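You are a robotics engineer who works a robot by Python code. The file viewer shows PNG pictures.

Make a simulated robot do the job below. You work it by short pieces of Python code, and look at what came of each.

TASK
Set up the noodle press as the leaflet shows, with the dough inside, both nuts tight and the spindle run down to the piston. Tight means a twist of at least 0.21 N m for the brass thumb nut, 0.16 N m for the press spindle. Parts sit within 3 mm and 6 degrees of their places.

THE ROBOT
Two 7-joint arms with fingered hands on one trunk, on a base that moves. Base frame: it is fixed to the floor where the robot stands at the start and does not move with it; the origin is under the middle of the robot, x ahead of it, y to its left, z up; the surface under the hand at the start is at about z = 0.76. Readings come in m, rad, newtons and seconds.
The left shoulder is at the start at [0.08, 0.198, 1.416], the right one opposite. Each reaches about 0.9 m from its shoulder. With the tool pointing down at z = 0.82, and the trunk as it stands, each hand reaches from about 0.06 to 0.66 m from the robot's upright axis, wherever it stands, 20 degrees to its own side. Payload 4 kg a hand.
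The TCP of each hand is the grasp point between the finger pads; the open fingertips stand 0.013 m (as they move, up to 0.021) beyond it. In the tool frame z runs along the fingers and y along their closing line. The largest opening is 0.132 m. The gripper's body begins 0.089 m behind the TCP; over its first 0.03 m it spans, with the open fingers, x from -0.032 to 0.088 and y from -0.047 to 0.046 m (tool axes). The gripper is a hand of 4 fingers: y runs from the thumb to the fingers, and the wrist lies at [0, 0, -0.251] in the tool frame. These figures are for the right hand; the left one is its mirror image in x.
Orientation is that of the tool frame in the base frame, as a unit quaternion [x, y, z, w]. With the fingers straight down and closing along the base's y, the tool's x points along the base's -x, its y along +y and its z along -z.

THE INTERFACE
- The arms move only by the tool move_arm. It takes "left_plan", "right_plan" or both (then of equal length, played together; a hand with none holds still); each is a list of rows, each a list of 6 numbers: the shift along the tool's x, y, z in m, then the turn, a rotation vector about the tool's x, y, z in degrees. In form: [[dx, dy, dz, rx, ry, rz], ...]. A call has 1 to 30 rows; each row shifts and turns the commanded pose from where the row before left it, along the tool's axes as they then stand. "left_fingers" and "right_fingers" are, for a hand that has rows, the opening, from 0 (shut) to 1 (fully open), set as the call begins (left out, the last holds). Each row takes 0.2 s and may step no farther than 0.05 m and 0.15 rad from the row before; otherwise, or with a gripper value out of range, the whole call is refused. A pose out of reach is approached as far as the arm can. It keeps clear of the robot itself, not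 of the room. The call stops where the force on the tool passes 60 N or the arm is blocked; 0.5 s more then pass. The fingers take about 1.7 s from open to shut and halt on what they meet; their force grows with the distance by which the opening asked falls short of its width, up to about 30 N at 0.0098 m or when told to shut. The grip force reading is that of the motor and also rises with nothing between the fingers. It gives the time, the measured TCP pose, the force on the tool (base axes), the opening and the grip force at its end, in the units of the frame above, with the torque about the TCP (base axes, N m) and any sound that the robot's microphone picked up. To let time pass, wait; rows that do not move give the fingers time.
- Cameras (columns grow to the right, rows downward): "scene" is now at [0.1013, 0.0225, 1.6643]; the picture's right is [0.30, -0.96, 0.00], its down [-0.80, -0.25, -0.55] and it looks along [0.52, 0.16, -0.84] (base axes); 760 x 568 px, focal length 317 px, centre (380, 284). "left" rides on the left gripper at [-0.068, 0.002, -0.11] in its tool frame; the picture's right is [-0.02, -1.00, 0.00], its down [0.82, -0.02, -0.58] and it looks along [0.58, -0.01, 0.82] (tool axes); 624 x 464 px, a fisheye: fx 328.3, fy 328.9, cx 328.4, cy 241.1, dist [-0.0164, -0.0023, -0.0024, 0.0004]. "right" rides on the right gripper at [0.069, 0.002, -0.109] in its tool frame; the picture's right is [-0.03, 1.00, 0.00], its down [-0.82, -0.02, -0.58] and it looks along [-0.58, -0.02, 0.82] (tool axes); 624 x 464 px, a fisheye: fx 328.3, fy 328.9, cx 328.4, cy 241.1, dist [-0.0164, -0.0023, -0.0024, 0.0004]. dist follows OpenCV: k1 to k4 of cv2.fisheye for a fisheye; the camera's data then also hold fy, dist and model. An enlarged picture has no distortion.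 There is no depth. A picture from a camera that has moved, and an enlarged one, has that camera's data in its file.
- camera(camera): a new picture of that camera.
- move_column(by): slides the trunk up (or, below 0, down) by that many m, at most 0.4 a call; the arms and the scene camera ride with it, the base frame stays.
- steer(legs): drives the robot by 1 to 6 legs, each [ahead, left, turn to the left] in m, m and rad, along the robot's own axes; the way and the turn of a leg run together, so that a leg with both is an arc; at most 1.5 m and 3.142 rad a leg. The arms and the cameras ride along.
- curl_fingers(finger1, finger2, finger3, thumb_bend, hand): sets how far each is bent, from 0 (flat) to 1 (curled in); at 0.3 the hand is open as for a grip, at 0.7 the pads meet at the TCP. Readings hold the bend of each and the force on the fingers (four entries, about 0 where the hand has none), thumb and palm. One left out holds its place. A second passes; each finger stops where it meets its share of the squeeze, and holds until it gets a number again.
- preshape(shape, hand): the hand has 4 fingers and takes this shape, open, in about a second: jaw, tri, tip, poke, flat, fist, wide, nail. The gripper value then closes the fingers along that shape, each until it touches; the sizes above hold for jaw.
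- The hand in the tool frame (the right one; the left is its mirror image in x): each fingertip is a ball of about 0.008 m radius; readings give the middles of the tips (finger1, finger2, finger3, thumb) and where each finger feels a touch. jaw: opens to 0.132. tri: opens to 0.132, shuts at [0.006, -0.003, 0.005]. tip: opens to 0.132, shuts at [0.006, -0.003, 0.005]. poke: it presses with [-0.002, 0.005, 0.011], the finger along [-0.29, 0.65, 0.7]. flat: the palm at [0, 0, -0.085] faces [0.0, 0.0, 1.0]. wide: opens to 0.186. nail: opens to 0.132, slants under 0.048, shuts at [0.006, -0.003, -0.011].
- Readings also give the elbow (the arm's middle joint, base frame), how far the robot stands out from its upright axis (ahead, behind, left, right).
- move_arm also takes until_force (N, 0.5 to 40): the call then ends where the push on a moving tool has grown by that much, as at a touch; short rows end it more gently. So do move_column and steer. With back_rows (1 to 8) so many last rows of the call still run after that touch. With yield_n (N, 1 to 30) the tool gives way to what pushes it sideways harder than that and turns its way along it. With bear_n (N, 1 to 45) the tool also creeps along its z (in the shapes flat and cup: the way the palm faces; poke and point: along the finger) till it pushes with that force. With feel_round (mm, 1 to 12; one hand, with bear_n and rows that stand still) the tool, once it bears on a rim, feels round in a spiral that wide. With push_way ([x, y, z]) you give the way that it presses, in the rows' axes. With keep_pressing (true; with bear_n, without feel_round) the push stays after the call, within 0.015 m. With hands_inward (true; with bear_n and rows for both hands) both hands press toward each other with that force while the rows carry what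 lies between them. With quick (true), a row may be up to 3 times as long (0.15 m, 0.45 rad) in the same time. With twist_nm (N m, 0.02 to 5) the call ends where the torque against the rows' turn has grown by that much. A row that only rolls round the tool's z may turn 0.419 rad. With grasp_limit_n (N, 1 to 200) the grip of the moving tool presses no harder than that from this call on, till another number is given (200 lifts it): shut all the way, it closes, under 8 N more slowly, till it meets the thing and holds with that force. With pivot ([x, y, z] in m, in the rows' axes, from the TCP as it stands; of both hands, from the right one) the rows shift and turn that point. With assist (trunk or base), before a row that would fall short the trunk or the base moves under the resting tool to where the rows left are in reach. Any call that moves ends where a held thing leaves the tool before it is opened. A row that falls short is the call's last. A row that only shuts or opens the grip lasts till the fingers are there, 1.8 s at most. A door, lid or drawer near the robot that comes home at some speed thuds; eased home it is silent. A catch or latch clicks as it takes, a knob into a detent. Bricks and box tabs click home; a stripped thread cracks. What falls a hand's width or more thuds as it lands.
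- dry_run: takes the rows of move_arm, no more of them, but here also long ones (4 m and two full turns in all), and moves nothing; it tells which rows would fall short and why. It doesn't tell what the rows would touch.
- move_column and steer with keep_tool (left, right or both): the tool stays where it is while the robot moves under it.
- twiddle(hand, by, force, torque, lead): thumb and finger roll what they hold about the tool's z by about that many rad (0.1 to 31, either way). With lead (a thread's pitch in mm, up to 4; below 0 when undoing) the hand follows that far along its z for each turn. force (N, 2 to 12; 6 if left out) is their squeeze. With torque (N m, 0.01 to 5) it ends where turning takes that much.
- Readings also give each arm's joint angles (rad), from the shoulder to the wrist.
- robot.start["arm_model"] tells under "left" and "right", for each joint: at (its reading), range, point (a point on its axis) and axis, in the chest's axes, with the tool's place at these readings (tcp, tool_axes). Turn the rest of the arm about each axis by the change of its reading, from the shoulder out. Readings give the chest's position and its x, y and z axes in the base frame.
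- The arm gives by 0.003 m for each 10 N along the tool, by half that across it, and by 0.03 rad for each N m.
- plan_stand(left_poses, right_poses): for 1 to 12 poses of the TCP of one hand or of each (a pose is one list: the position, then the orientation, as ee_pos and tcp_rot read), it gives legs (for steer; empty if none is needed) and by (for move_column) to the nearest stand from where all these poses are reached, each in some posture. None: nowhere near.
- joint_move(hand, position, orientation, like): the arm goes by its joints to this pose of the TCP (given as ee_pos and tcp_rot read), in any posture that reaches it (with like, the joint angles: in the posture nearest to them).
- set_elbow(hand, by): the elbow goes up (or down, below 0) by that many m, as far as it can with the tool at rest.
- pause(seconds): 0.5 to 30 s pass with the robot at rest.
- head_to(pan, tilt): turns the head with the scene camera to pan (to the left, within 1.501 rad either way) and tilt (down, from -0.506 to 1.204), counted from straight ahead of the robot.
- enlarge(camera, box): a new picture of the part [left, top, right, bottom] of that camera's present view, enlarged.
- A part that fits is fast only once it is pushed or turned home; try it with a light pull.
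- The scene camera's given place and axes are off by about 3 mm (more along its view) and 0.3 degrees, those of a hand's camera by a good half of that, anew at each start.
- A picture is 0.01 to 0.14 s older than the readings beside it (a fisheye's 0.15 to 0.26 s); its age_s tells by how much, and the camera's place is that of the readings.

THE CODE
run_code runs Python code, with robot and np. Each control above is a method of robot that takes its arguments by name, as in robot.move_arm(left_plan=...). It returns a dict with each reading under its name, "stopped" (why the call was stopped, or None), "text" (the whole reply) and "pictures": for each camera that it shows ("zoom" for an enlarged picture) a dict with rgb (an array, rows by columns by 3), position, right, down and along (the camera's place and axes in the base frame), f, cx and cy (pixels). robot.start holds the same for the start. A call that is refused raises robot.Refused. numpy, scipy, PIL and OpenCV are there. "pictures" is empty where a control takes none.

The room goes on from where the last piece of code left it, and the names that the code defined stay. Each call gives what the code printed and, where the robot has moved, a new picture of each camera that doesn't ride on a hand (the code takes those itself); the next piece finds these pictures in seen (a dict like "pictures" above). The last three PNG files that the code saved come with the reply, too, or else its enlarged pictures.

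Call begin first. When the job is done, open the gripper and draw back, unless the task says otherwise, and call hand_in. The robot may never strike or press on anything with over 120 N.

Request:
begin()

```text
The code runs in /workdir/runs/start0.
time: 0.0
left_ee_pos: [0.367, 0.3834, 0.9999]
left_tcp_rot: [0.0, 1.0, 0.0, 0.0]
left_wrist_force: [0.8, 0.1, 0.3]
left_moment: [0.01, 0.01, -0.02]
left_finger_gap: 0.1315
left_grip_force: 0.0
left_shape: jaw
left_bend: [0.3, 0.3, 0.3, 0.3]
left_finger forces: [0.0, 0.1, 0.0, 0.1, 0.1, 0.0]
left_fingertips: [[-0.0179, 0.0743, 0.0046], [0.0178, 0.0739, 0.005], [0.0181, -0.0742, 0.0046], [-0.0181, -0.0743, 0.0053]]
left_joint angles: [0.576, -0.616, 1.333, 1.222, 0.997, -2.517, 1.991]
left_elbow: [0.1153, 0.2215, 1.1756]
right_ee_pos: [0.6361, 0.0159, 1.1288]
right_tcp_rot: [0.0, 1.0, 0.001, 0.0]
right_wrist_force: [0.6, -0.7, -0.5]
right_moment: [-0.03, -0.02, 0.0]
right_finger_gap: 0.1319
right_grip_force: 0.1
right_shape: jaw
right_bend: [0.3, 0.3, 0.3, 0.3]
right_finger forces: [0.0, 0.0, 0.1, 0.1, 0.0, 0.1]
right_fingertips: [[0.0176, 0.0735, 0.005], [-0.0179, 0.0741, 0.0046], [-0.018, -0.0741, 0.0052], [0.0177, -0.0745, 0.0048]]
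right_joint angles: [-0.367, 1.138, -0.237, 1.162, 1.84, 2.868, 0.635]
right_elbow: [0.3643, -0.0874, 1.2712]
trunk travel left (down, up): [-0.826, 0.014]
robot x, y, heading: [0.001, -0.0016, -0.001]
stands out: [0.697, 0.275, 0.466, 0.284]
chest position: [0.0036, 0.001, 1.416]
chest axes: [[1.0, 0.0, -0.0025], [0.0, 1.0, -0.001], [0.0025, 0.001, 1.0]]
head pan, tilt: [0.3, 0.99]
at 0 s; pictures: scene
```

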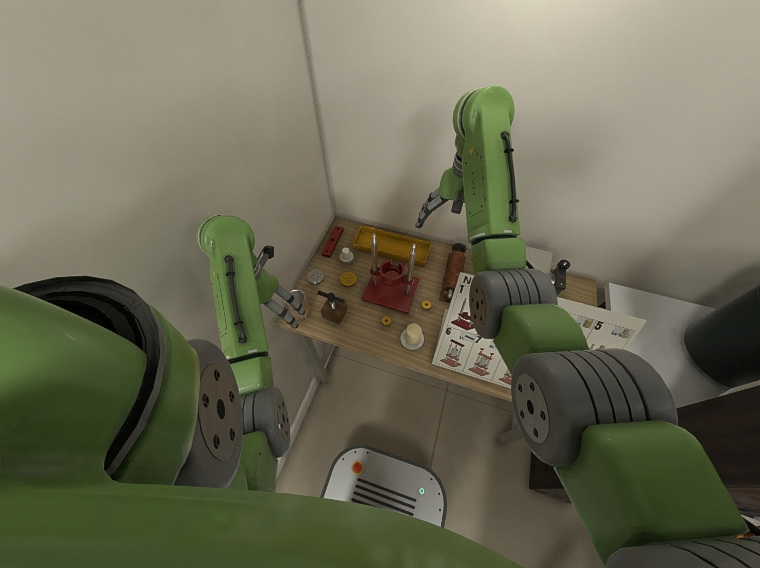

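```python
from PIL import Image
def save(p,name):
    Image.fromarray(np.asarray(p['rgb']).astype('uint8')).save(name)
r=robot.enlarge(camera='scene',box=[290,210,490,360]); save(r['pictures']['zoom'],'a.png')
print({k:v for k,v in r['pictures']['zoom'].items() if k!='rgb'}, r['pictures']['zoom']['rgb'].shape)
r=robot.camera(camera='right'); save(r['pictures']['right'],'b.png')
print({k:v for k,v in r['pictures']['right'].items() if k!='rgb'})
r=robot.camera(camera='left'); save(r['pictures']['left'],'c.png')
print(robot.start.keys())
print(robot.start['arm_model'])
```

```text
{'position': array([0.1013, 0.0225, 1.6643]), 'right': array([ 2.957e-01, -9.553e-01,  3.000e-04]), 'down': array([-0.8   , -0.2477, -0.5465]), 'along': array([ 0.5221,  0.1614, -0.8375]), 'f': 1200.6, 'cx': 342.1, 'cy': 280.2, 'age_s': 0.031} (568, 760, 3)
{'position': array([0.5686, 0.0186, 1.239 ]), 'right': array([ 0.0256,  0.9997, -0.0019]), 'down': array([ 0.8154, -0.0197,  0.5785]), 'along': array([ 0.5782, -0.0164, -0.8157]), 'f': 328.3, 'cx': 328.4, 'cy': 241.1, 'fy': 328.9, 'dist': array([-0.0164, -0.0023, -0.0024,  0.0004]), 'model': 'fisheye', 'age_s': 0.174}
dict_keys(['stopped', 'text', 'time', 'left_ee_pos', 'left_tcp_rot', 'left_wrist_force', 'left_moment', 'left_finger_gap', 'left_grip_force', 'left_shape', 'left_bend', 'left_finger forces', 'left_fingertips', 'left_joint angles', 'left_elbow', 'right_ee_pos', 'right_tcp_rot', 'right_wrist_force', 'right_moment', 'right_finger_gap', 'right_grip_force', 'right_shape', 'right_bend', 'right_finger forces', 'right_fingertips', 'right_joint angles', 'right_elbow', 'trunk travel left (down, up)', 'robot x, y, heading', 'stands out', 'chest position', 'chest axes', 'head pan, tilt', 'pictures', 'arm_model'])
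{'left': {'at': [0.57578, -0.61558, 1.33291, 1.22191, 0.99658, -2.51607, 1.99125], 'range': [[-1.8675, 1.8675], [-1.15192, 2.16421], [-0.45379, 1.65806], [0.03491, 2.56563], [-2.86234, 2.86234], [-2.86234, 2.86234], [-3.00197, 3.00197]], 'point': [[0.0762, 0.1959, 0.1006], [0.0765, 0.196, 0.0005], [-0.0045, 0.1434, -0.1368], [0.1111, 0.2184, -0.2393], [0.1984, 0.275, -0.2375], [0.3605, 0.3804, -0.1623], [0.3609, 0.3805, -0.2323]], 'axis': [[-0.0025, -0.001, 1.0], [0.5445, -0.8388, 0.0005], [0.5445, -0.8388, 0.0005], [0.5445, -0.8388, 0.0005], [-0.7816, -0.5076, -0.3626], [-0.3561, -0.7916, 0.4965], [-0.0045, -0.0027, 1.0]], 'slides': [False, False, False, False, False, False, False], 'tcp': [0.3617, 0.381, -0.4136], 'tool_axes': [[-1.0, 0.0006, -0.0045], [0.0006, 1.0, 0.0027], [0.0045, 0.0027, -1.0]]}, 'right': {'at': [-0.36687, 1.13813, -0.23719, 1.16274, 1.83888, 2.8681, 0.6353], 'range': [[-1.8675, 1.8675], [-1.15192, 2.16421], [-0.45379, 1.65806], [0.03491, 2.56563], [-2.86234, 2.86234], [-2.86234, 2.86234], [-3.00197, 3.00197]], 'point': [[0.0762, -0.1991, 0.1002], [0.0765, -0.199, 0.0001], [0.219, -0.1443, -0.0699], [0.3629, -0.0889, -0.1455], [0.4591, -0.052, -0.1308], [0.6295, 0.0135, -0.0321], [0.6297, 0.0136, -0.1021]], 'axis': [[0.0025, 0.001, -1.0], [0.3587, -0.9335, -0.0001], [0.3587, -0.9335, -0.0001], [0.3587, -0.9335, -0.0001], [0.8212, 0.3155, 0.4755], [0.6991, 0.5144, -0.4967], [0.004, 0.0013, -1.0]], 'slides': [False, False, False, False, False, False, False], 'tcp': [0.6305, 0.0138, -0.2835], 'tool_axes': [[-1.0, 0.0002, -0.004], [0.0002, 1.0, 0.0013], [0.004, 0.0013, -1.0]]}}
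at 0 s; pictures: a.png, b.png, c.png
```

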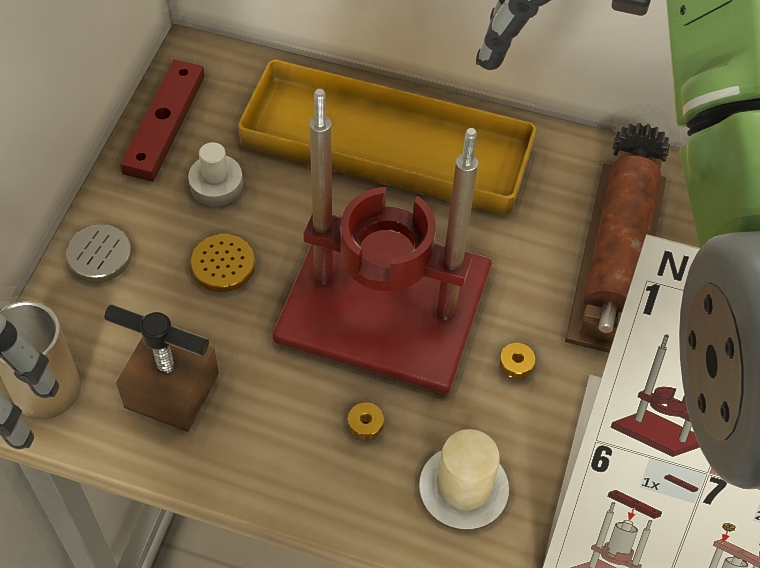

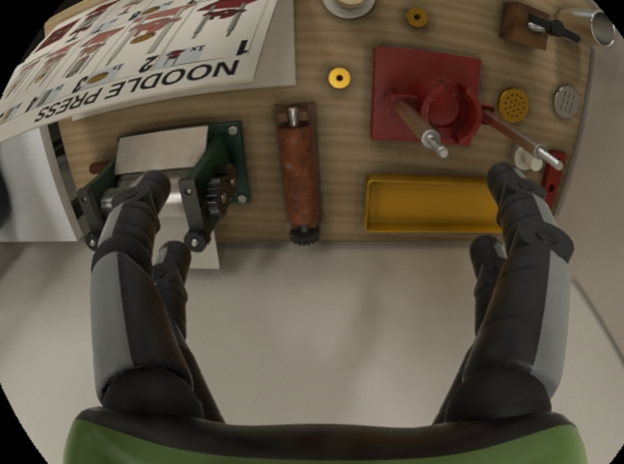

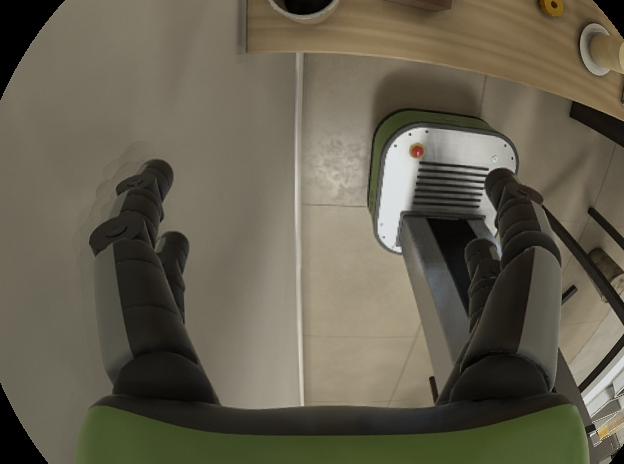

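```python
import cv2
from scipy.spatial.transform import Rotation as Rot
np.set_printoptions(precision=4,suppress=True,linewidth=160)
def zoom(cam,box,name):
    r=robot.enlarge(camera=cam,box=list(map(int,box))); p=r['pictures']['zoom']; save(p,name); return p
def cam(c,name=None):
    p=robot.camera(camera=c)['pictures'][c]
    if name: save(p,name)
    return p
def ray(p,u,v):
    if p.get('model')=='fisheye':
        K=np.array([[p['f'],0,p['cx']],[0,p['fy'],p['cy']],[0,0,1.]])
        x,y=cv2.fisheye.undistortPoints(np.array([[[u,v]]],float),K,np.array(p['dist'],float))[0,0]
    else:
        x=(u-p['cx'])/p['f']; y=(v-p['cy'])/p.get('fy',p['f'])
    d=x*np.array(p['right'])+y*np.array(p['down'])+np.array(p['along'])
    return np.array(p['position']),d/np.linalg.norm(d)
def atz(p,u,v,z):
    o,d=ray(p,u,v); return o+d*(z-o[2])/d[2]
def proj(p,X):
    X=np.atleast_2d(np.array(X,float))-np.array(p['position'])
    c=np.stack([X@np.array(p['right']),X@np.array(p['down']),X@np.array(p['along'])],1)
    if p.get('model')=='fisheye':
        r=np.hypot(c[:,0],c[:,1]); th=np.arctan2(r,c[:,2]); k=p['dist']
        td=th*(1+k[0]*th**2+k[1]*th**4+k[2]*th**6+k[3]*th**8)
        s=td/np.maximum(r,1e-9)
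        return np.stack([p['cx']+p['f']*c[:,0]*s,p['cy']+p['fy']*c[:,1]*s],1)
    return np.stack([p['cx']+p['f']*c[:,0]/c[:,2],p['cy']+p.get('fy',p['f'])*c[:,1]/c[:,2]],1)
def tri(*obs):
    A=np.zeros((3,3));b=np.zeros(3);rs=[]
    for p,u,v in obs:
        o,d=ray(p,u,v); M=np.eye(3)-np.outer(d,d); A+=M;b+=M@o; rs.append((o,d,M))
    X=np.linalg.solve(A,b)
    return X,[round(float(np.linalg.norm(M@(X-o)))*1000,2) for o,d,M in rs]
z1=zoom('scene',[420,250,660,410],'a.png')
z2=zoom('right',[0,0,300,150],'b.png')
s0=zoom('scene',[290,210,490,360],'c.png')
for n,(u,v) in dict(bar=(163,114),piston=(215,185),slot=(98,252),holes=(222,260),block=(165,375),barrel=(40,385),nut1=(365,420),nut2=(517,359),dough=(465,490),base=(385,312),corner=(172,24)).items():
    print(n,atz(s0,u,v,0.76))
```

```text
bar [0.8001 0.4239 0.76  ]
piston [0.7324 0.3438 0.76  ]
slot [0.6285 0.4188 0.76  ]
holes [0.6537 0.3076 0.76  ]
block [0.5277 0.3128 0.76  ]
barrel [0.4873 0.4108 0.76  ]
nut1 [0.5374 0.1372 0.76  ]
nut2 [0.6322 0.0287 0.76  ]
dough [0.5012 0.0422 0.76  ]
base [0.6442 0.1506 0.76  ]
corner [0.9178 0.461  0.76  ]
at 0 s; pictures: a.png, b.png, c.png
```

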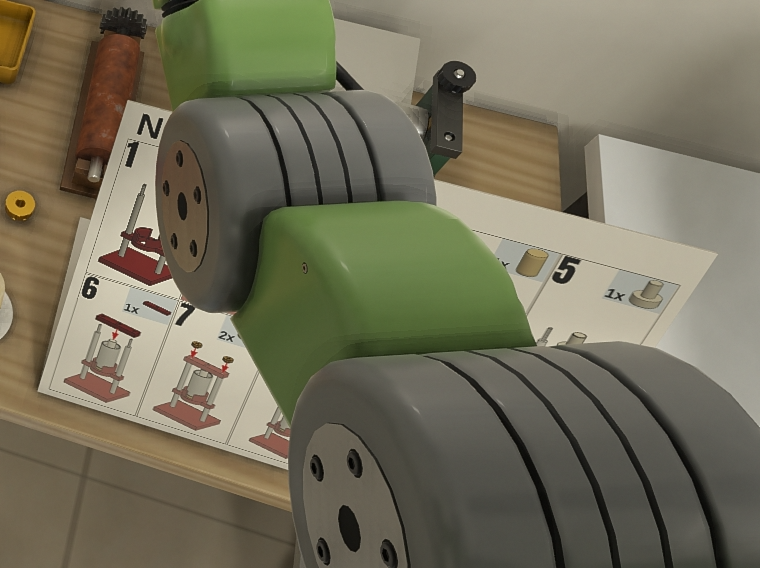

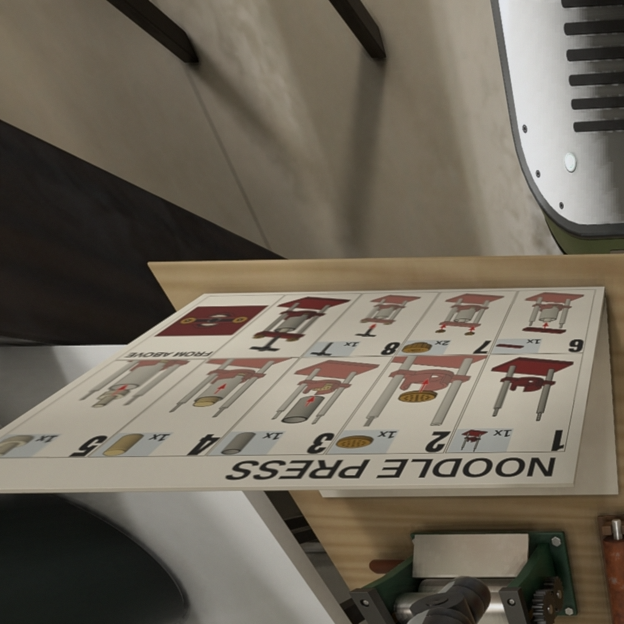

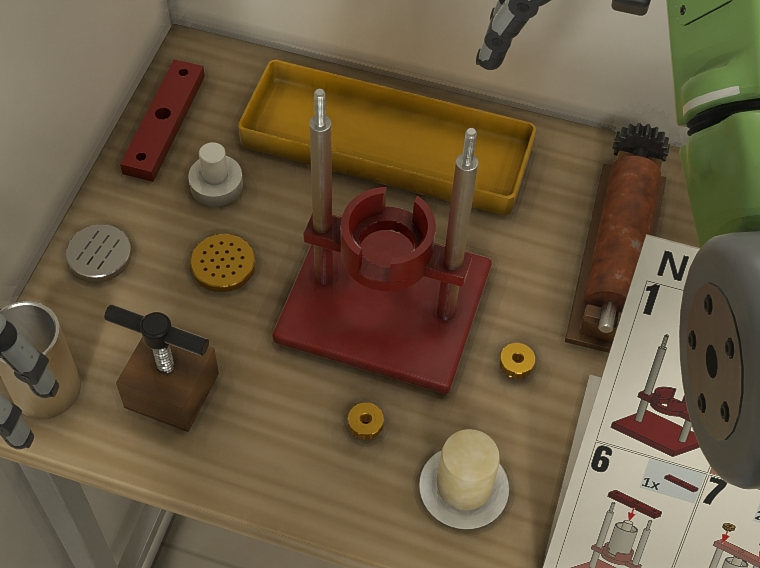

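```python
r=robot.head_to(pan=-0.7,tilt=0.7); print(r['text'])
cam('scene','a.png')
r=robot.head_to(pan=0.9,tilt=0.8)
cam('scene','b.png')
r=robot.head_to(pan=0.0,tilt=0.95)
```

```text
time: 1.7
left_ee_pos: [0.3675, 0.3832, 1.0]
left_tcp_rot: [0.0, 1.0, 0.0, -0.001]
left_wrist_force: [0.5, -0.7, -0.3]
left_moment: [-0.06, -0.01, 0.02]
left_finger_gap: 0.1315
left_grip_force: 0.0
left_shape: jaw
left_bend: [0.3, 0.3, 0.3, 0.3]
left_finger forces: [0.0, 0.0, 0.0, 0.0, 0.1, 0.1]
left_fingertips: [[-0.0179, 0.0743, 0.0046], [0.0178, 0.0739, 0.005], [0.0181, -0.0742, 0.0046], [-0.0181, -0.0743, 0.0053]]
left_joint angles: [0.574, -0.614, 1.335, 1.218, 0.998, -2.517, 1.993]
left_elbow: [0.1132, 0.2216, 1.1756]
right_ee_pos: [0.6358, 0.0156, 1.1284]
right_tcp_rot: [0.0, 1.0, 0.0, 0.0]
right_wrist_force: [0.0, 0.4, 0.1]
right_moment: [-0.01, 0.03, -0.02]
right_finger_gap: 0.1319
right_grip_force: 0.0
right_shape: jaw
right_bend: [0.3, 0.3, 0.3, 0.3]
right_finger forces: [0.1, 0.1, 0.0, 0.1, 0.0, 0.0]
right_fingertips: [[0.0176, 0.0735, 0.005], [-0.0179, 0.0741, 0.0046], [-0.018, -0.0741, 0.0052], [0.0177, -0.0745, 0.0048]]
right_joint angles: [-0.367, 1.138, -0.237, 1.164, 1.834, 2.873, 0.63]
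right_elbow: [0.3661, -0.088, 1.2697]
trunk travel left (down, up): [-0.826, 0.014]
robot x, y, heading: [0.001, -0.0016, -0.001]
stands out: [0.697, 0.275, 0.466, 0.284]
chest position: [0.0037, 0.001, 1.416]
chest axes: [[1.0, 0.0, -0.0025], [0.0, 1.0, -0.001], [0.0025, 0.001, 1.0]]
head pan, tilt: [-0.698, 0.7]
at 5 s; pictures: scene, a.png, b.png
```

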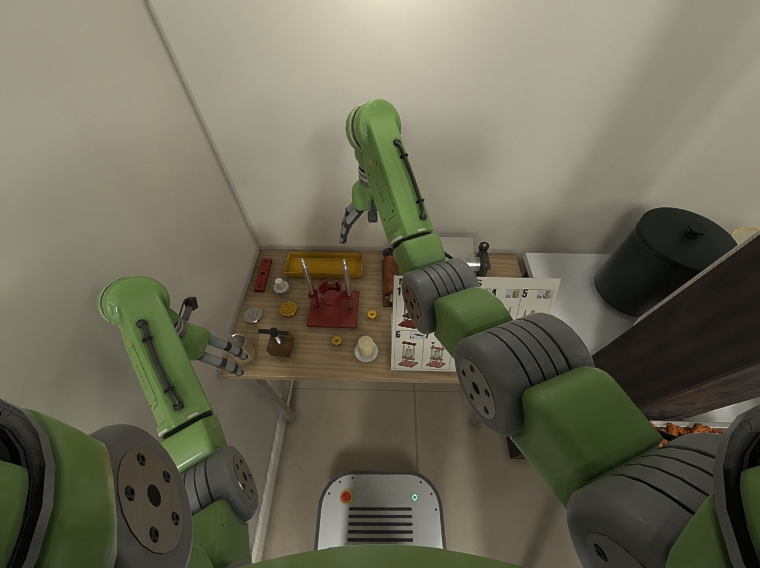

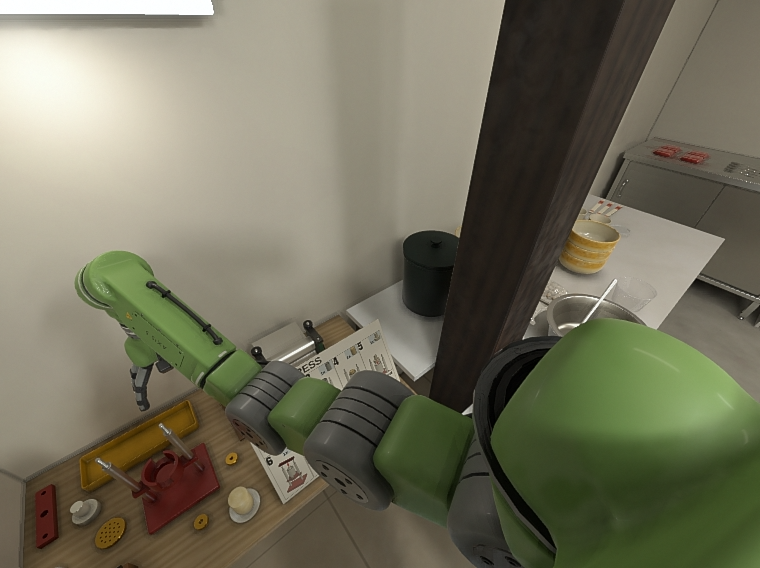

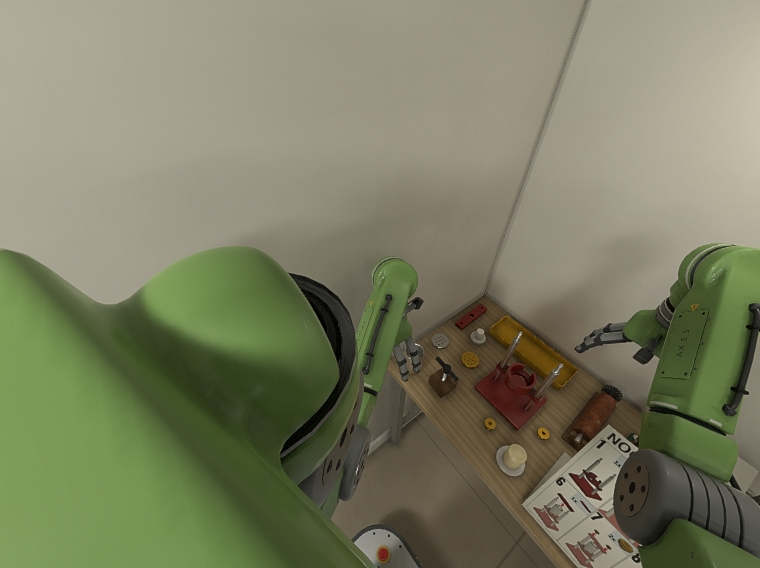

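```python
s=seen['scene']
print('wall floor left',atz(s,290,385,0),atz(s,262,555,0),atz(s,255,555,0))
print('table corners',atz(s,260,248,.76),atz(s,221,377,.76),atz(s,517,250,.76),atz(s,460,382,.76))
print('post foot',atz(s,510,458,0),atz(s,525,458,0),atz(s,507,440,0))
for uv in [(593,355),(760,232),(640,420),(760,402)]:
    o,d=ray(s,*uv); print(uv,np.degrees(np.arctan2(d[1],d[0])),d)
print('base',atz(s,318,545,0.25),atz(s,380,470,0.25))
print(atz(s,391,370,.76))
z=zoom('scene',[440,330,760,568],'a.png')
```

```text
wall floor left [0.6437 0.4746 0.    ] [-0.0389  0.4731  0.    ] [-0.039   0.5012  0.    ]
table corners [0.9232 0.4612 0.76  ] [0.4219 0.4634 0.76  ] [ 0.9157 -0.5197  0.76  ] [ 0.4087 -0.2291  0.76  ]
post foot [ 0.3065 -0.6033  0.    ] [ 0.3067 -0.673   0.    ] [ 0.3826 -0.6069  0.    ]
(593, 355) -59.22373014092309 [ 0.3267 -0.5485 -0.7697]
(760, 232) -59.106159188602064 [ 0.4567 -0.7633 -0.4569]
(640, 420) -74.1045548698969 [ 0.1715 -0.6024 -0.7796]
(760, 402) -76.830925940798 [ 0.1748 -0.7473 -0.6411]
base [0.0096 0.2146 0.25  ] [0.2347 0.0006 0.25  ]
[ 0.4439 -0.0309  0.76  ]
at 5 s; pictures: a.png
```

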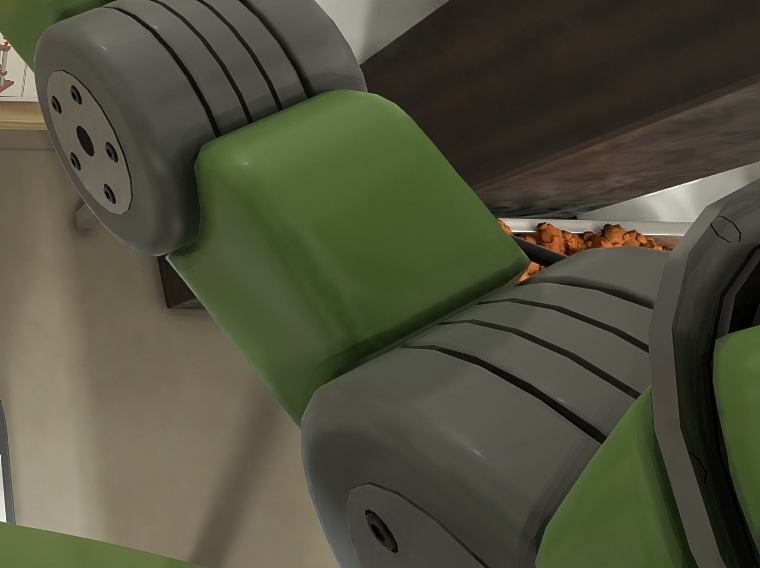

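```python
ST={'r':r}
def upd(r):
    if 'left_ee_pos' in r: ST['r']=r
    return r
def pose(h):
    r=ST['r']; return np.array(r[h+'_ee_pos'],float),Rot.from_quat(r[h+'_tcp_rot'])
DOWN=Rot.from_quat([0,1,0,0])
def yawR(deg): return Rot.from_euler('z',deg,degrees=True)*DOWN
def rows_to(p0,R0,p1,R1,step=0.03,astep=0.12,nmin=1):
    p1=np.array(p1,float); rv=(R0.inv()*R1).as_rotvec()
    n=int(max(nmin,np.ceil(np.linalg.norm(p1-p0)/step),np.ceil(np.linalg.norm(rv)/astep)))
    rows=[];R=R0
    for i in range(n):
        d=R.inv().apply((p1-p0)/n); rows.append([float(x) for x in list(d)+list(np.degrees(rv/n))]); R=R*Rot.from_rotvec(rv/n)
    return rows
def brief(r,h):
    p=np.array(r[h+'_ee_pos']);R=Rot.from_quat(r[h+'_tcp_rot'])
    e=(R*DOWN.inv()).as_euler('xyz',degrees=True)
    print(h,'t=%.1f'%r['time'],'p',p,'eul',np.round(e,1),'F',r[h+'_wrist_force'],'M',r[h+'_moment'],'gap',r[h+'_finger_gap'],'grip',r[h+'_grip_force'],'stop:',r['stopped'])
KNOWN=('time:','left_','right_','trunk travel','robot x','stands out','chest ','head pan')
def extra(r):
    for l in r['text'].split('\n'):
        if not l.startswith(KNOWN) and l.strip(): print('   >',l)
def mv(h,rows,fing=None,quiet=False,**kw):
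    a={h+'_plan':rows}
    if fing is not None: a[h+'_fingers']=float(fing)
    r=upd(robot.move_arm(**a,**kw))
    if not quiet: brief(r,h)
    extra(r)
    return r
def goto(h,p1,R1=None,step=0.03,astep=0.12,fing=None,quiet=False,**kw):
    p0,R0=pose(h)
    if R1 is None: R1=R0
    rows=rows_to(p0,R0,p1,R1,step,astep)
    for i in range(0,len(rows),30):
        r=mv(h,rows[i:i+30],fing if i==0 else None,quiet=quiet,**kw)
        if r['stopped']: break
    return r
def dry(h,p1,R1=None):
    p0,R0=pose(h)
    if R1 is None: R1=R0
    rows=rows_to(p0,R0,p1,R1,0.05,0.15)
    if len(rows)>30: rows=rows_to(p0,R0,p1,R1,0.15,0.4)
    print(robot.dry_run(**{h+'_plan':rows})['text'])
dry('right',[0.3,-0.28,1.13],DOWN)
```

```text
right hand would fall short: row 4, 5, 6, 7, 8, 9 (row 4: joint 3, 6 at its end (1 is at the shoulder); short by 0.014 m and 0.0 rad; no clear posture reaches the last pose from here; it does with the base -0.2 m ahead and 0.0 to the left; it does with the tool turned by [-0.367, -0.367, 0.0] rad about the base axes; with assist the robot looks for a place from which the rows are in reach)
right fingertips at the last pose, as now bent (base frame): [[0.28, -0.207, 1.127], [0.316, -0.207, 1.127], [0.316, -0.355, 1.127], [0.28, -0.355, 1.127]]
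at 5 s; pictures: scene
```

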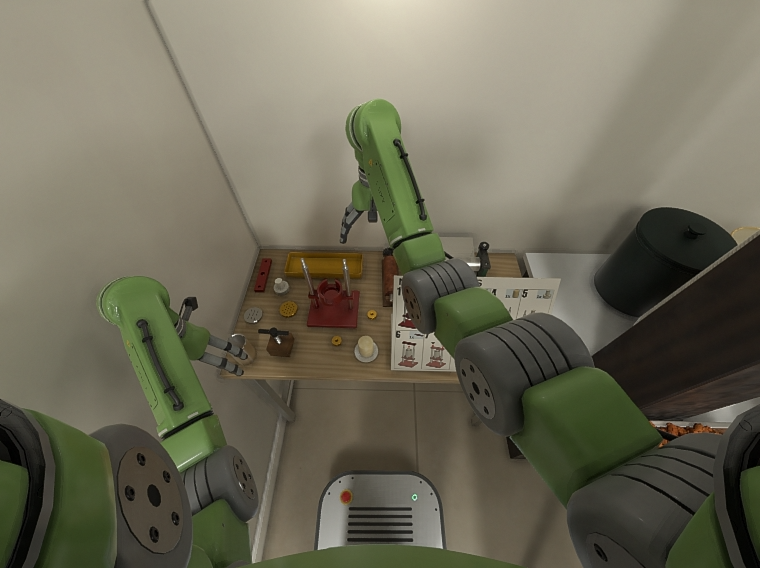

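```python
from scipy.optimize import least_squares
AM=robot.start['arm_model']
def chest():
    r=ST['r']; return np.array(r['chest position']),np.array(r['chest axes']).T
def fk(h,q,full=False):
    m=AM[h];R=np.eye(3);t=np.zeros(3);pts=[]
    for i in range(7):
        a=np.array(m['axis'][i]);a=a/np.linalg.norm(a);pt=np.array(m['point'][i])
        pts.append(R@pt+t)
        Ri=Rot.from_rotvec(a*(q[i]-m['at'][i])).as_matrix()
        t=t+R@(pt-Ri@pt);R=R@Ri
    c,C=chest()
    p=C@(R@np.array(m['tcp'])+t)+c; Rt=C@R@np.array(m['tool_axes']).T
    if full: return p,Rot.from_matrix(Rt),np.array([C@x+c for x in pts])
    return p,Rot.from_matrix(Rt)
def ik(h,p,R,q0=None,margin=0.02):
    rg=np.array(AM[h]['range'])
    if q0 is None: q0=np.array(ST['r'][h+'_joint angles'])
    q0=np.clip(q0,rg[:,0]+margin+1e-3,rg[:,1]-margin-1e-3)
    def f(q):
        pp,RR=fk(h,q); return np.r_[pp-p,0.3*(RR*R.inv()).as_rotvec(),0.0005*(q-q0)]
    s=least_squares(f,q0,bounds=(rg[:,0]+margin,rg[:,1]-margin),max_nfev=60)
    return s.x,np.linalg.norm(s.fun[:6])
for h in ('left','right'):
    p,R,pts=fk(h,ST['r'][h+'_joint angles'],True); print(p,R.as_quat(),pose(h)[0]);print(pts)
for z in (0.78,0.9,1.0,1.05,1.1):
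    print('z',z)
    for h,xy in [('right',(0.3,-0.28)),('right',(0.45,-0.3)),('right',(0.5,0.04)),('right',(0.64,0.15)),('right',(0.65,0.31)),('left',(0.64,0.15)),('left',(0.8,0.42)),('left',(0.73,0.34)),('left',(0.49,0.41)),('left',(0.53,0.31)),('left',(0.63,0.03))]:
        q,e=ik(h,np.array([*xy,z]),DOWN); print('  ',h,xy,np.round(q,2),round(e,4))
```

```text
[0.364  0.3816 1.0013] [0.0003 1.     0.0007 0.0001] [0.3668 0.3835 1.0001]
[[ 0.0802  0.197   1.5162]
 [ 0.0802  0.197   1.4161]
 [-0.0012  0.1442  1.2791]
 [ 0.1143  0.2192  1.1765]
 [ 0.2016  0.2758  1.1779]
 [ 0.3639  0.3814  1.2526]
 [ 0.364   0.3814  1.1826]]
[0.6334 0.0145 1.1313] [-0.0002  1.      0.      0.0009] [0.6358 0.0157 1.1285]
[[ 0.0802 -0.198   1.5162]
 [ 0.0802 -0.198   1.4161]
 [ 0.2225 -0.1434  1.3457]
 [ 0.3662 -0.088   1.2697]
 [ 0.4624 -0.0511  1.2842]
 [ 0.6329  0.0145  1.3827]
 [ 0.633   0.0145  1.3127]]
z 0.78
   right (0.3, -0.28) [ 0.36 -0.13 -0.36  2.    2.56  1.83  0.64] 0.0
   right (0.45, -0.3) [ 0.27  0.31 -0.34  1.54  2.57  1.82  0.73] 0.0
   right (0.5, 0.04) [-0.52  0.69 -0.36  1.    2.67  1.59  1.62] 0.0
   right (0.64, 0.15) [-0.56  1.01 -0.21  0.33  2.84  1.12  1.82] 0.0964
   right (0.65, 0.31) [-0.73  1.05 -0.21  0.34  2.84  1.04  2.04] 0.1731
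   left (0.64, 0.15) [-0.08  0.96 -0.21  0.33  0.33 -1.2   1.99] 0.0282
   left (0.8, 0.42) [ 0.3   1.05 -0.21  0.33  0.28 -1.04  1.55] 0.1657
   left (0.73, 0.34) [ 0.22  1.01 -0.21  0.33  0.3  -1.11  1.66] 0.1009
   left (0.49, 0.41) [ 0.48  0.26  0.42  0.62  0.46 -1.55  1.55] 0.0
   left (0.53, 0.31) [ 0.25  0.27  0.42  0.61  0.45 -1.55  1.78] 0.0
   left (0.63, 0.03) [-0.29  0.97 -0.21  0.33  0.33 -1.19  2.19] 0.037
z 0.9
   right (0.3, -0.28) [ 0.36 -0.16 -0.28  2.35  2.18  2.47  0.25] 0.0
   right (0.45, -0.3) [ 0.27  0.29 -0.3   1.9   2.2   2.44  0.36] 0.0
   right (0.5, 0.04) [-0.52  0.6  -0.31  1.48  2.36  2.21  1.3 ] 0.0
   right (0.64, 0.15) [-0.56  1.17 -0.21  0.33  2.74  1.41  1.72] 0.0505
   right (0.65, 0.31) [-0.73  1.2  -0.21  0.33  2.79  1.27  1.95] 0.1293
   left (0.64, 0.15) [-0.08  0.66  0.32  0.48  0.55 -1.76  2.2 ] 0.0
   left (0.8, 0.42) [ 0.3   1.2  -0.21  0.33  0.36 -1.28  1.63] 0.1218
   left (0.73, 0.34) [ 0.22  1.18 -0.21  0.33  0.4  -1.4   1.75] 0.0552
   left (0.49, 0.41) [ 0.48  0.04  0.79  0.82  0.68 -2.03  1.77] 0.0
   left (0.53, 0.31) [ 0.25  0.04  0.8   0.8   0.67 -2.02  2.  ] 0.0
   left (0.63, 0.03) [-0.29  0.79  0.2   0.43  0.52 -1.69  2.38] 0.0
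z 1.0
   right (0.3, -0.28) [ 0.36 -0.8   0.99  1.86  1.86  2.84 -0.06] 0.0
   right (0.45, -0.3) [ 0.27  0.4  -0.43  2.17  1.86  2.84  0.02] 0.0359
   right (0.5, 0.04) [-0.52  0.73 -0.42  1.75  1.86  2.84  0.81] 0.0
   right (0.64, 0.15) [-0.56  1.32 -0.21  0.33  2.64  1.66  1.63] 0.0253
   right (0.65, 0.31) [-0.73  1.34 -0.21  0.33  2.72  1.47  1.87] 0.1051
   left (0.64, 0.15) [-0.08  0.54  0.63  0.56  0.74 -2.14  2.4 ] 0.0
   left (0.8, 0.42) [ 0.3   1.33 -0.21  0.33  0.43 -1.49  1.7 ] 0.0976
   left (0.73, 0.34) [ 0.22  1.32 -0.21  0.33  0.5  -1.65  1.85] 0.0301
   left (0.49, 0.41) [ 0.48 -0.01  1.05  0.85  0.91 -2.4   2.  ] 0.0
   left (0.53, 0.31) [ 0.25 -0.01  1.07  0.81  0.89 -2.38  2.22] 0.0
   left (0.63, 0.03) [-0.29  0.63  0.56  0.51  0.71 -2.09  2.58] 0.0
z 1.05
   right (0.3, -0.28) [ 0.36 -1.06  1.43  1.68  1.86  2.84 -0.06] 0.0
   right (0.45, -0.3) [ 0.27  0.39 -0.43  2.26  1.86  2.84  0.02] 0.0722
   right (0.5, 0.04) [-0.52  0.78 -0.43  1.77  1.86  2.84  0.81] 0.0355
   right (0.64, 0.15) [-0.56  1.4  -0.21  0.33  2.59  1.78  1.57] 0.0171
   right (0.65, 0.31) [-0.73  1.4  -0.21  0.33  2.68  1.58  1.83] 0.0972
   left (0.64, 0.15) [-0.08  0.54  0.75  0.54  0.84 -2.3   2.5 ] 0.0
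   left (0.8, 0.42) [ 0.3   1.4  -0.21  0.33  0.47 -1.6   1.74] 0.0897
   left (0.73, 0.34) [ 0.22  1.4  -0.21  0.33  0.55 -1.77  1.9 ] 0.0219
   left (0.49, 0.41) [ 0.48 -0.02  1.21  0.77  1.04 -2.57  2.13] 0.0
   left (0.53, 0.31) [ 0.25 -0.02  1.23  0.73  1.01 -2.54  2.34] 0.0
   left (0.63, 0.03) [-0.29  0.62  0.67  0.5   0.81 -2.25  2.68] 0.0
z 1.1
   right (0.3, -0.28) [ 0.36 -1.13  1.61  1.61  1.86  2.84 -0.06] 0.0256
   right (0.45, -0.3) [ 0.27  0.39 -0.43  2.34  1.86  2.84  0.02] 0.1076
   right (0.5, 0.04) [-0.52  0.84 -0.43  1.76  1.86  2.84  0.81] 0.0698
   right (0.64, 0.15) [-0.56  1.47 -0.21  0.33  2.53  1.9   1.52] 0.0118
   right (0.65, 0.31) [-0.73  1.47 -0.21  0.33  2.63  1.68  1.79] 0.0921
   left (0.64, 0.15) [-0.08  0.57  0.85  0.48  0.95 -2.45  2.6 ] 0.0
   left (0.8, 0.42) [ 0.3   1.47 -0.21  0.33  0.52 -1.7   1.79] 0.0845
   left (0.73, 0.34) [ 0.22  1.47 -0.21  0.33  0.6  -1.89  1.96] 0.0166
   left (0.49, 0.41) [ 0.48 -0.01  1.4   0.62  1.14 -2.7   2.24] 0.0
   left (0.53, 0.31) [ 0.25 -0.    1.42  0.58  1.11 -2.66  2.44] 0.0
   left (0.63, 0.03) [-0.29  0.65  0.78  0.45  0.91 -2.4   2.77] 0.0
at 5 s; pictures: none, as the robot has not moved
```

```python
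def tiltR(yaw=0,pitch=0,roll=0):
    # pitch>0: fingers lean toward +x (before yaw)
    return Rot.from_euler('z',yaw,degrees=True)*Rot.from_euler('y',-pitch,degrees=True)*Rot.from_euler('x',roll,degrees=True)*DOWN
print(tiltR(0,30).apply([0,0,1]))
dry('right',[0.36,-0.2,1.06],tiltR(0,30))
dry('right',[0.36,-0.25,1.05],tiltR(0,25))
dry('right',[0.33,-0.2,1.0],tiltR(0,20))
print('leaflet top', tri((z2,575,487),(s,394,276)))
```

```text
[ 0.5    0.    -0.866]
every row is in reach
right fingertips at the last pose, as now bent (base frame): [[0.345, -0.127, 1.049], [0.376, -0.127, 1.067], [0.376, -0.275, 1.067], [0.345, -0.275, 1.049]]
every row is in reach
right fingertips at the last pose, as now bent (base frame): [[0.344, -0.177, 1.04], [0.377, -0.177, 1.055], [0.377, -0.325, 1.055], [0.344, -0.325, 1.04]]
every row is in reach
right fingertips at the last pose, as now bent (base frame): [[0.313, -0.127, 0.991], [0.347, -0.127, 1.003], [0.347, -0.275, 1.003], [0.313, -0.275, 0.991]]
leaflet top (array([ 0.5946, -0.0325,  1.0193]), [1.32, 1.32])
at 5 s; pictures: scene
```

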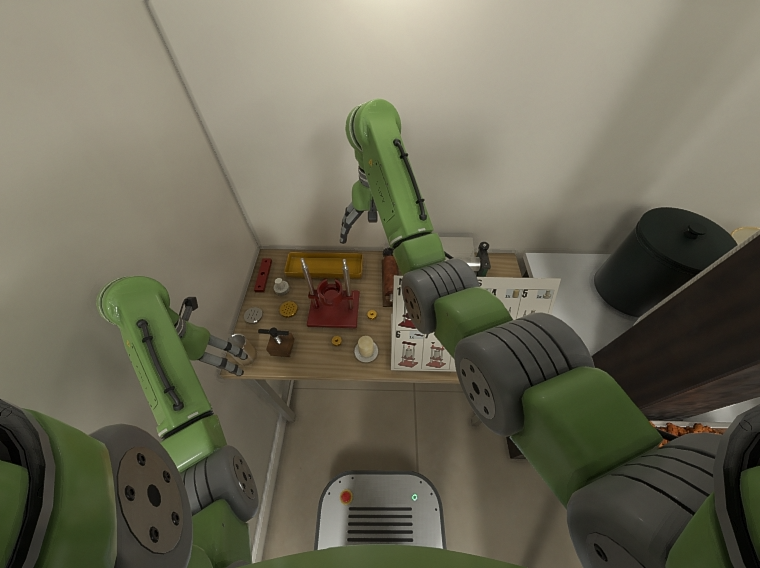

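```python
r=goto('right',[0.50,-0.06,1.12],tiltR(0,25))
r=goto('right',[0.33,-0.27,1.04],tiltR(0,25))
print(r['right_joint angles'],r['right_elbow'])
r=upd(robot.head_to(pan=-0.3,tilt=0.95))
```

```text
right t=7.6 p [ 0.5007 -0.0585  1.1179] eul [  0.4 -26.6  -0.1] F [0.5, -0.2, 0.7] M [-0.02, -0.05, 0.0] gap 0.1319 grip 0.1 stop: None
   > right joints allow a turn about the tool's z of: [0.0, 0.0]
right t=8.5 p [ 0.5009 -0.0579  1.119 ] eul [  0.2 -26.6  -0.1] F [-0.5, -0.3, -0.7] M [0.0, 0.0, -0.01] gap 0.1319 grip 0.1 stop: None
   > right hand out of reach, approached as far as the arm can: row 1 (row 1: joint 3, 6 at its end (1 is at the shoulder); short by 0.029 m and 0.035 rad)
   > right joints allow a turn about the tool's z of: [0.0, 0.0]
[-0.421, 0.515, -0.482, 2.471, 1.621, 2.882, 0.538] [0.193, -0.1494, 1.1202]
at 10 s; pictures: scene
```

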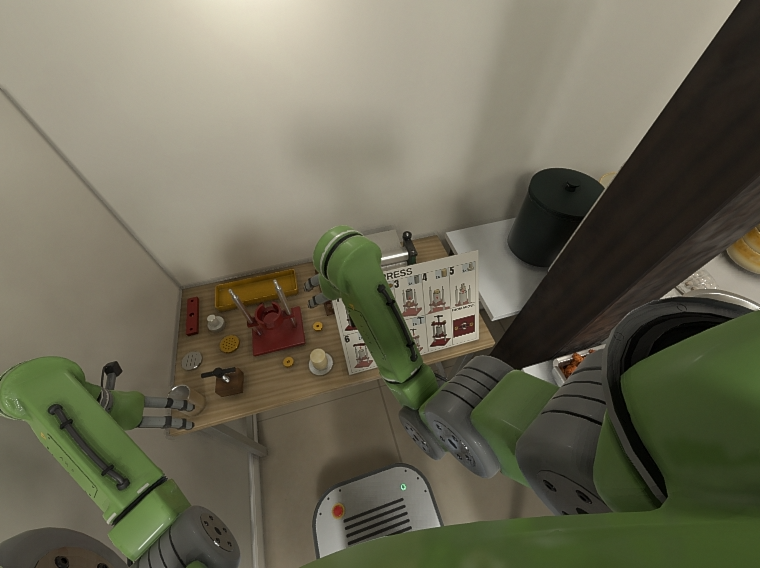

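```python
dry('right',[0.33,-0.27,1.02],tiltR(0,25))
dry('right',[0.36,-0.1,1.02],tiltR(0,25))
r=upd(robot.set_elbow(hand='right',by=-0.08)); brief(r,'right'); extra(r); print(r['right_joint angles'],r['right_elbow'])
dry('right',[0.33,-0.27,1.02],tiltR(0,25))
```

```text
right hand would fall short: row 6 (row 6: the arm would meet the robot's body; short by 0.017 m and 0.0 rad; the last pose is in reach with the trunk moved by -0.05 m; with assist the robot looks for a place from which the rows are in reach)
right fingertips at the last pose, as now bent (base frame): [[0.314, -0.198, 1.01], [0.346, -0.198, 1.026], [0.346, -0.346, 1.025], [0.314, -0.346, 1.01]]
every row is in reach
right fingertips at the last pose, as now bent (base frame): [[0.344, -0.027, 1.011], [0.376, -0.027, 1.026], [0.376, -0.175, 1.026], [0.344, -0.175, 1.01]]
right t=10.1 p [ 0.5005 -0.058   1.1191] eul [  0.2 -26.6  -0.1] F [-0.7, 0.1, 0.9] M [0.01, 0.0, 0.03] gap 0.1319 grip 0.1 stop: None
   > right hand out of reach, approached as far as the arm can: row 1
[-0.421, 0.515, -0.482, 2.471, 1.621, 2.882, 0.538] [0.193, -0.1494, 1.1202]
right hand would fall short: row 6 (row 6: the arm would meet the robot's body; short by 0.017 m and 0.0 rad; the last pose is in reach with the trunk moved by -0.05 m; with assist the robot looks for a place from which the rows are in reach)
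right fingertips at the last pose, as now bent (base frame): [[0.314, -0.198, 1.01], [0.346, -0.198, 1.026], [0.346, -0.346, 1.025], [0.314, -0.346, 1.01]]
at 10 s; pictures: scene
```

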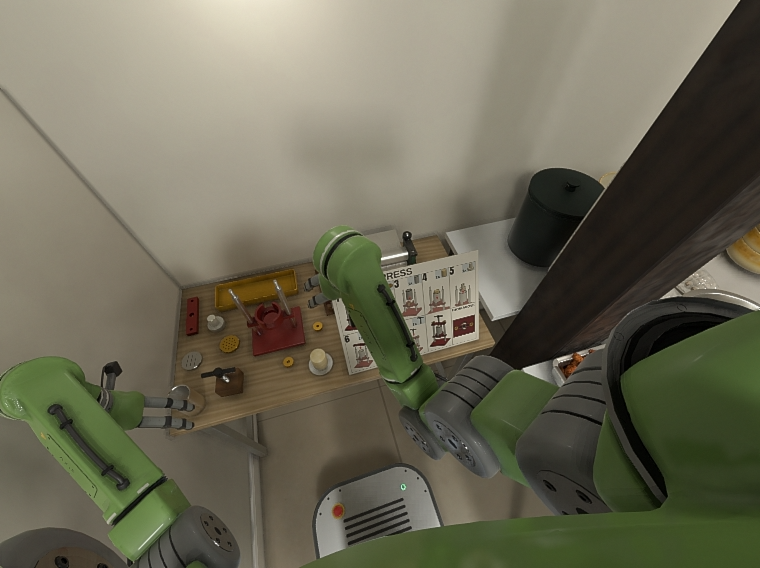

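```python
zoom('scene',[380,245,500,355],'a.png')
r=goto('right',[0.44,-0.08,1.04],tiltR(0,25),step=0.02)
print(r['right_joint angles'],r['right_elbow'])
r=goto('right',[0.36,-0.15,0.98],tiltR(0,15),step=0.02)
print(r['right_joint angles'],r['right_elbow'])
dry('right',[0.28,-0.32,0.95],tiltR(0,0))
```

```text
right t=12.3 p [ 0.4383 -0.0809  1.0433] eul [ -0.  -25.3   0.1] F [-0.6, 0.1, 0.1] M [0.02, -0.01, -0.01] gap 0.1319 grip 0.1 stop: None
   > right joints allow a turn about the tool's z of: [1.92, -4.014]
[-0.435, 0.147, -0.367, 2.52, 2.026, 2.421, 0.981] [0.1027, -0.188, 1.0945]
right t=14.9 p [ 0.36   -0.1509  0.9792] eul [  0.  -14.9   0. ] F [0.1, 0.4, -0.4] M [-0.04, 0.02, -0.03] gap 0.1319 grip 0.1 stop: None
   > right joints allow a turn about the tool's z of: [2.094, -4.014]
[-0.213, -0.106, -0.356, 2.58, 2.196, 2.37, 0.873] [0.0241, -0.209, 1.093]
every row is in reach
right fingertips at the last pose, as now bent (base frame): [[0.261, -0.245, 0.946], [0.297, -0.246, 0.946], [0.297, -0.394, 0.945], [0.261, -0.393, 0.945]]
at 15 s; pictures: scene, a.png
```

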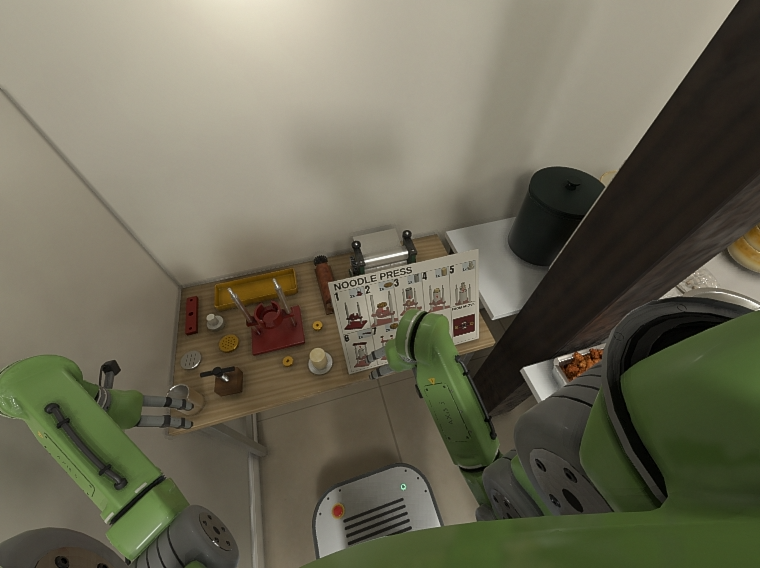

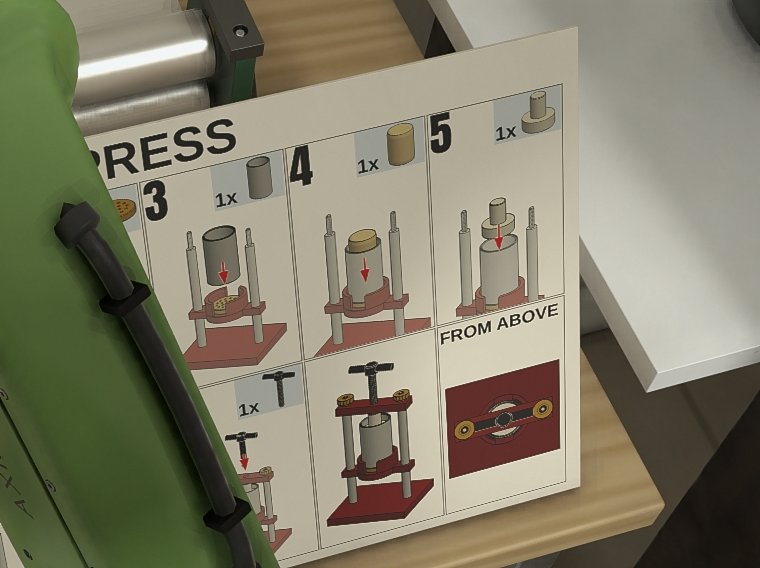

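```python
r=goto('right',[0.26,-0.32,0.95],tiltR(0,0),step=0.02)
print(r['right_joint angles'],r['right_elbow'],r['stands out'])
zoom('scene',[325,265,425,340],'a.png')
zoom('scene',[335,305,435,380],'b.png')
zoom('scene',[405,290,485,350],'c.png')
```

```text
right t=17.6 p [ 0.2582 -0.3193  0.95  ] eul [ 0.2 -0.1 -0.1] F [-1.1, 0.5, 1.0] M [-0.01, -0.07, 0.03] gap 0.1319 grip 0.1 stop: None
   > right joints allow a turn about the tool's z of: [3.142, -2.793]
[0.607, -0.089, -0.478, 2.578, 1.997, 2.7, -0.18] [0.0171, -0.1521, 1.1036] [0.461, 0.275, 0.466, 0.403]
at 18 s; pictures: scene, a.png, b.png, c.png
```

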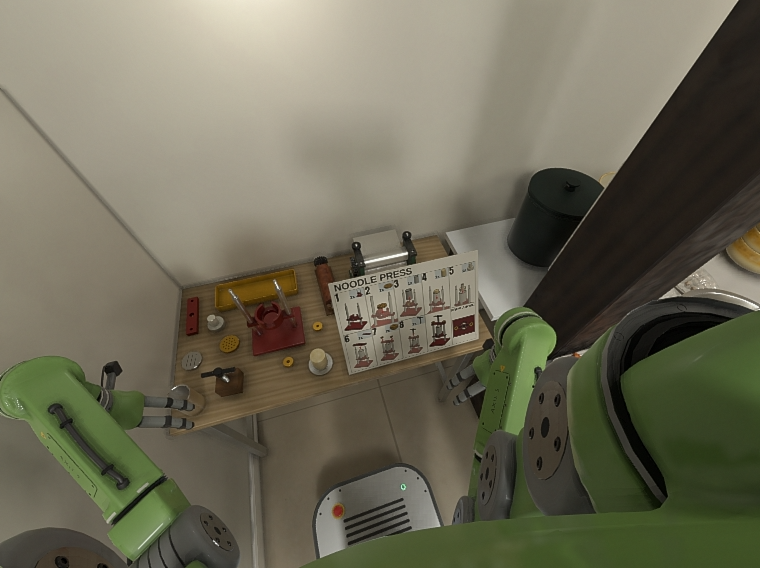

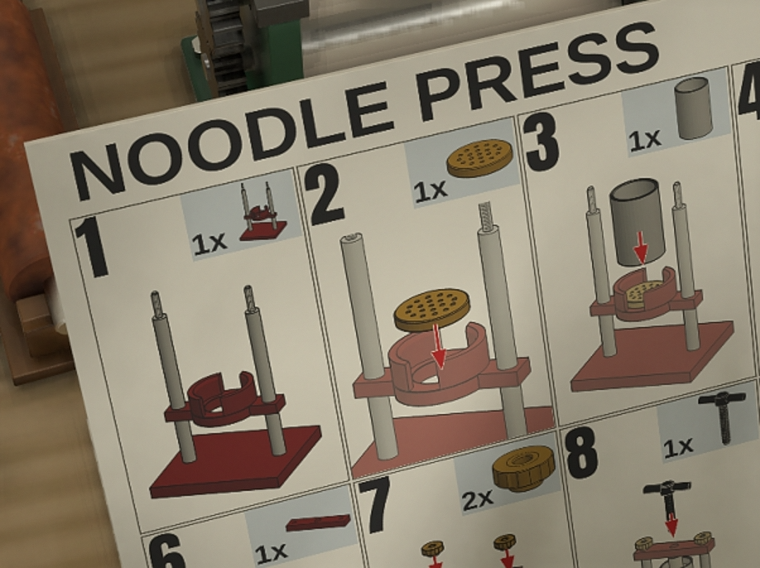

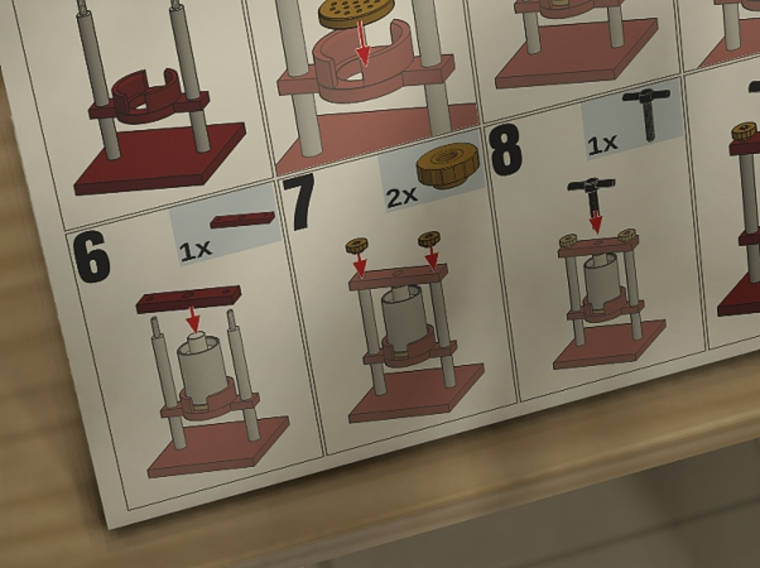

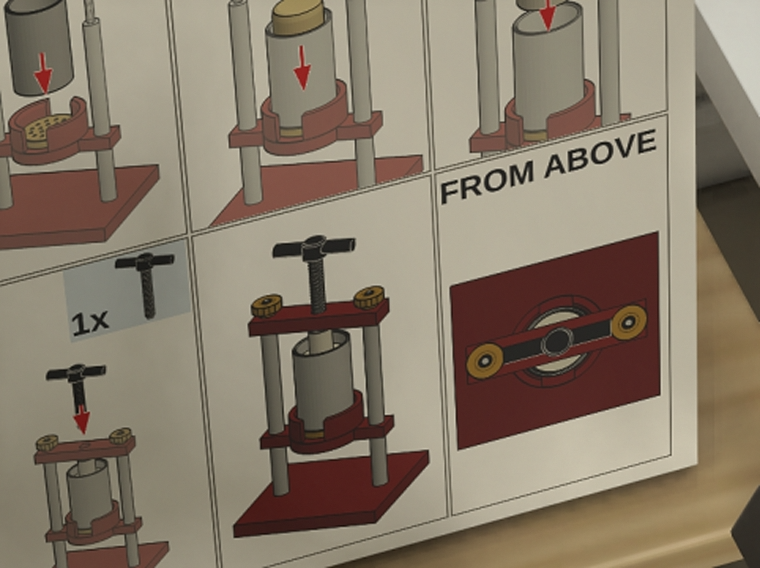

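```python
s1=seen['scene']
za=zoom('scene',[165,280,275,410],'a.png')
zb=zoom('scene',[225,275,345,385],'b.png')
zoom('scene',[360,278,420,330],'c.png')
```

```text
at 18 s; pictures: a.png, b.png, c.png
```

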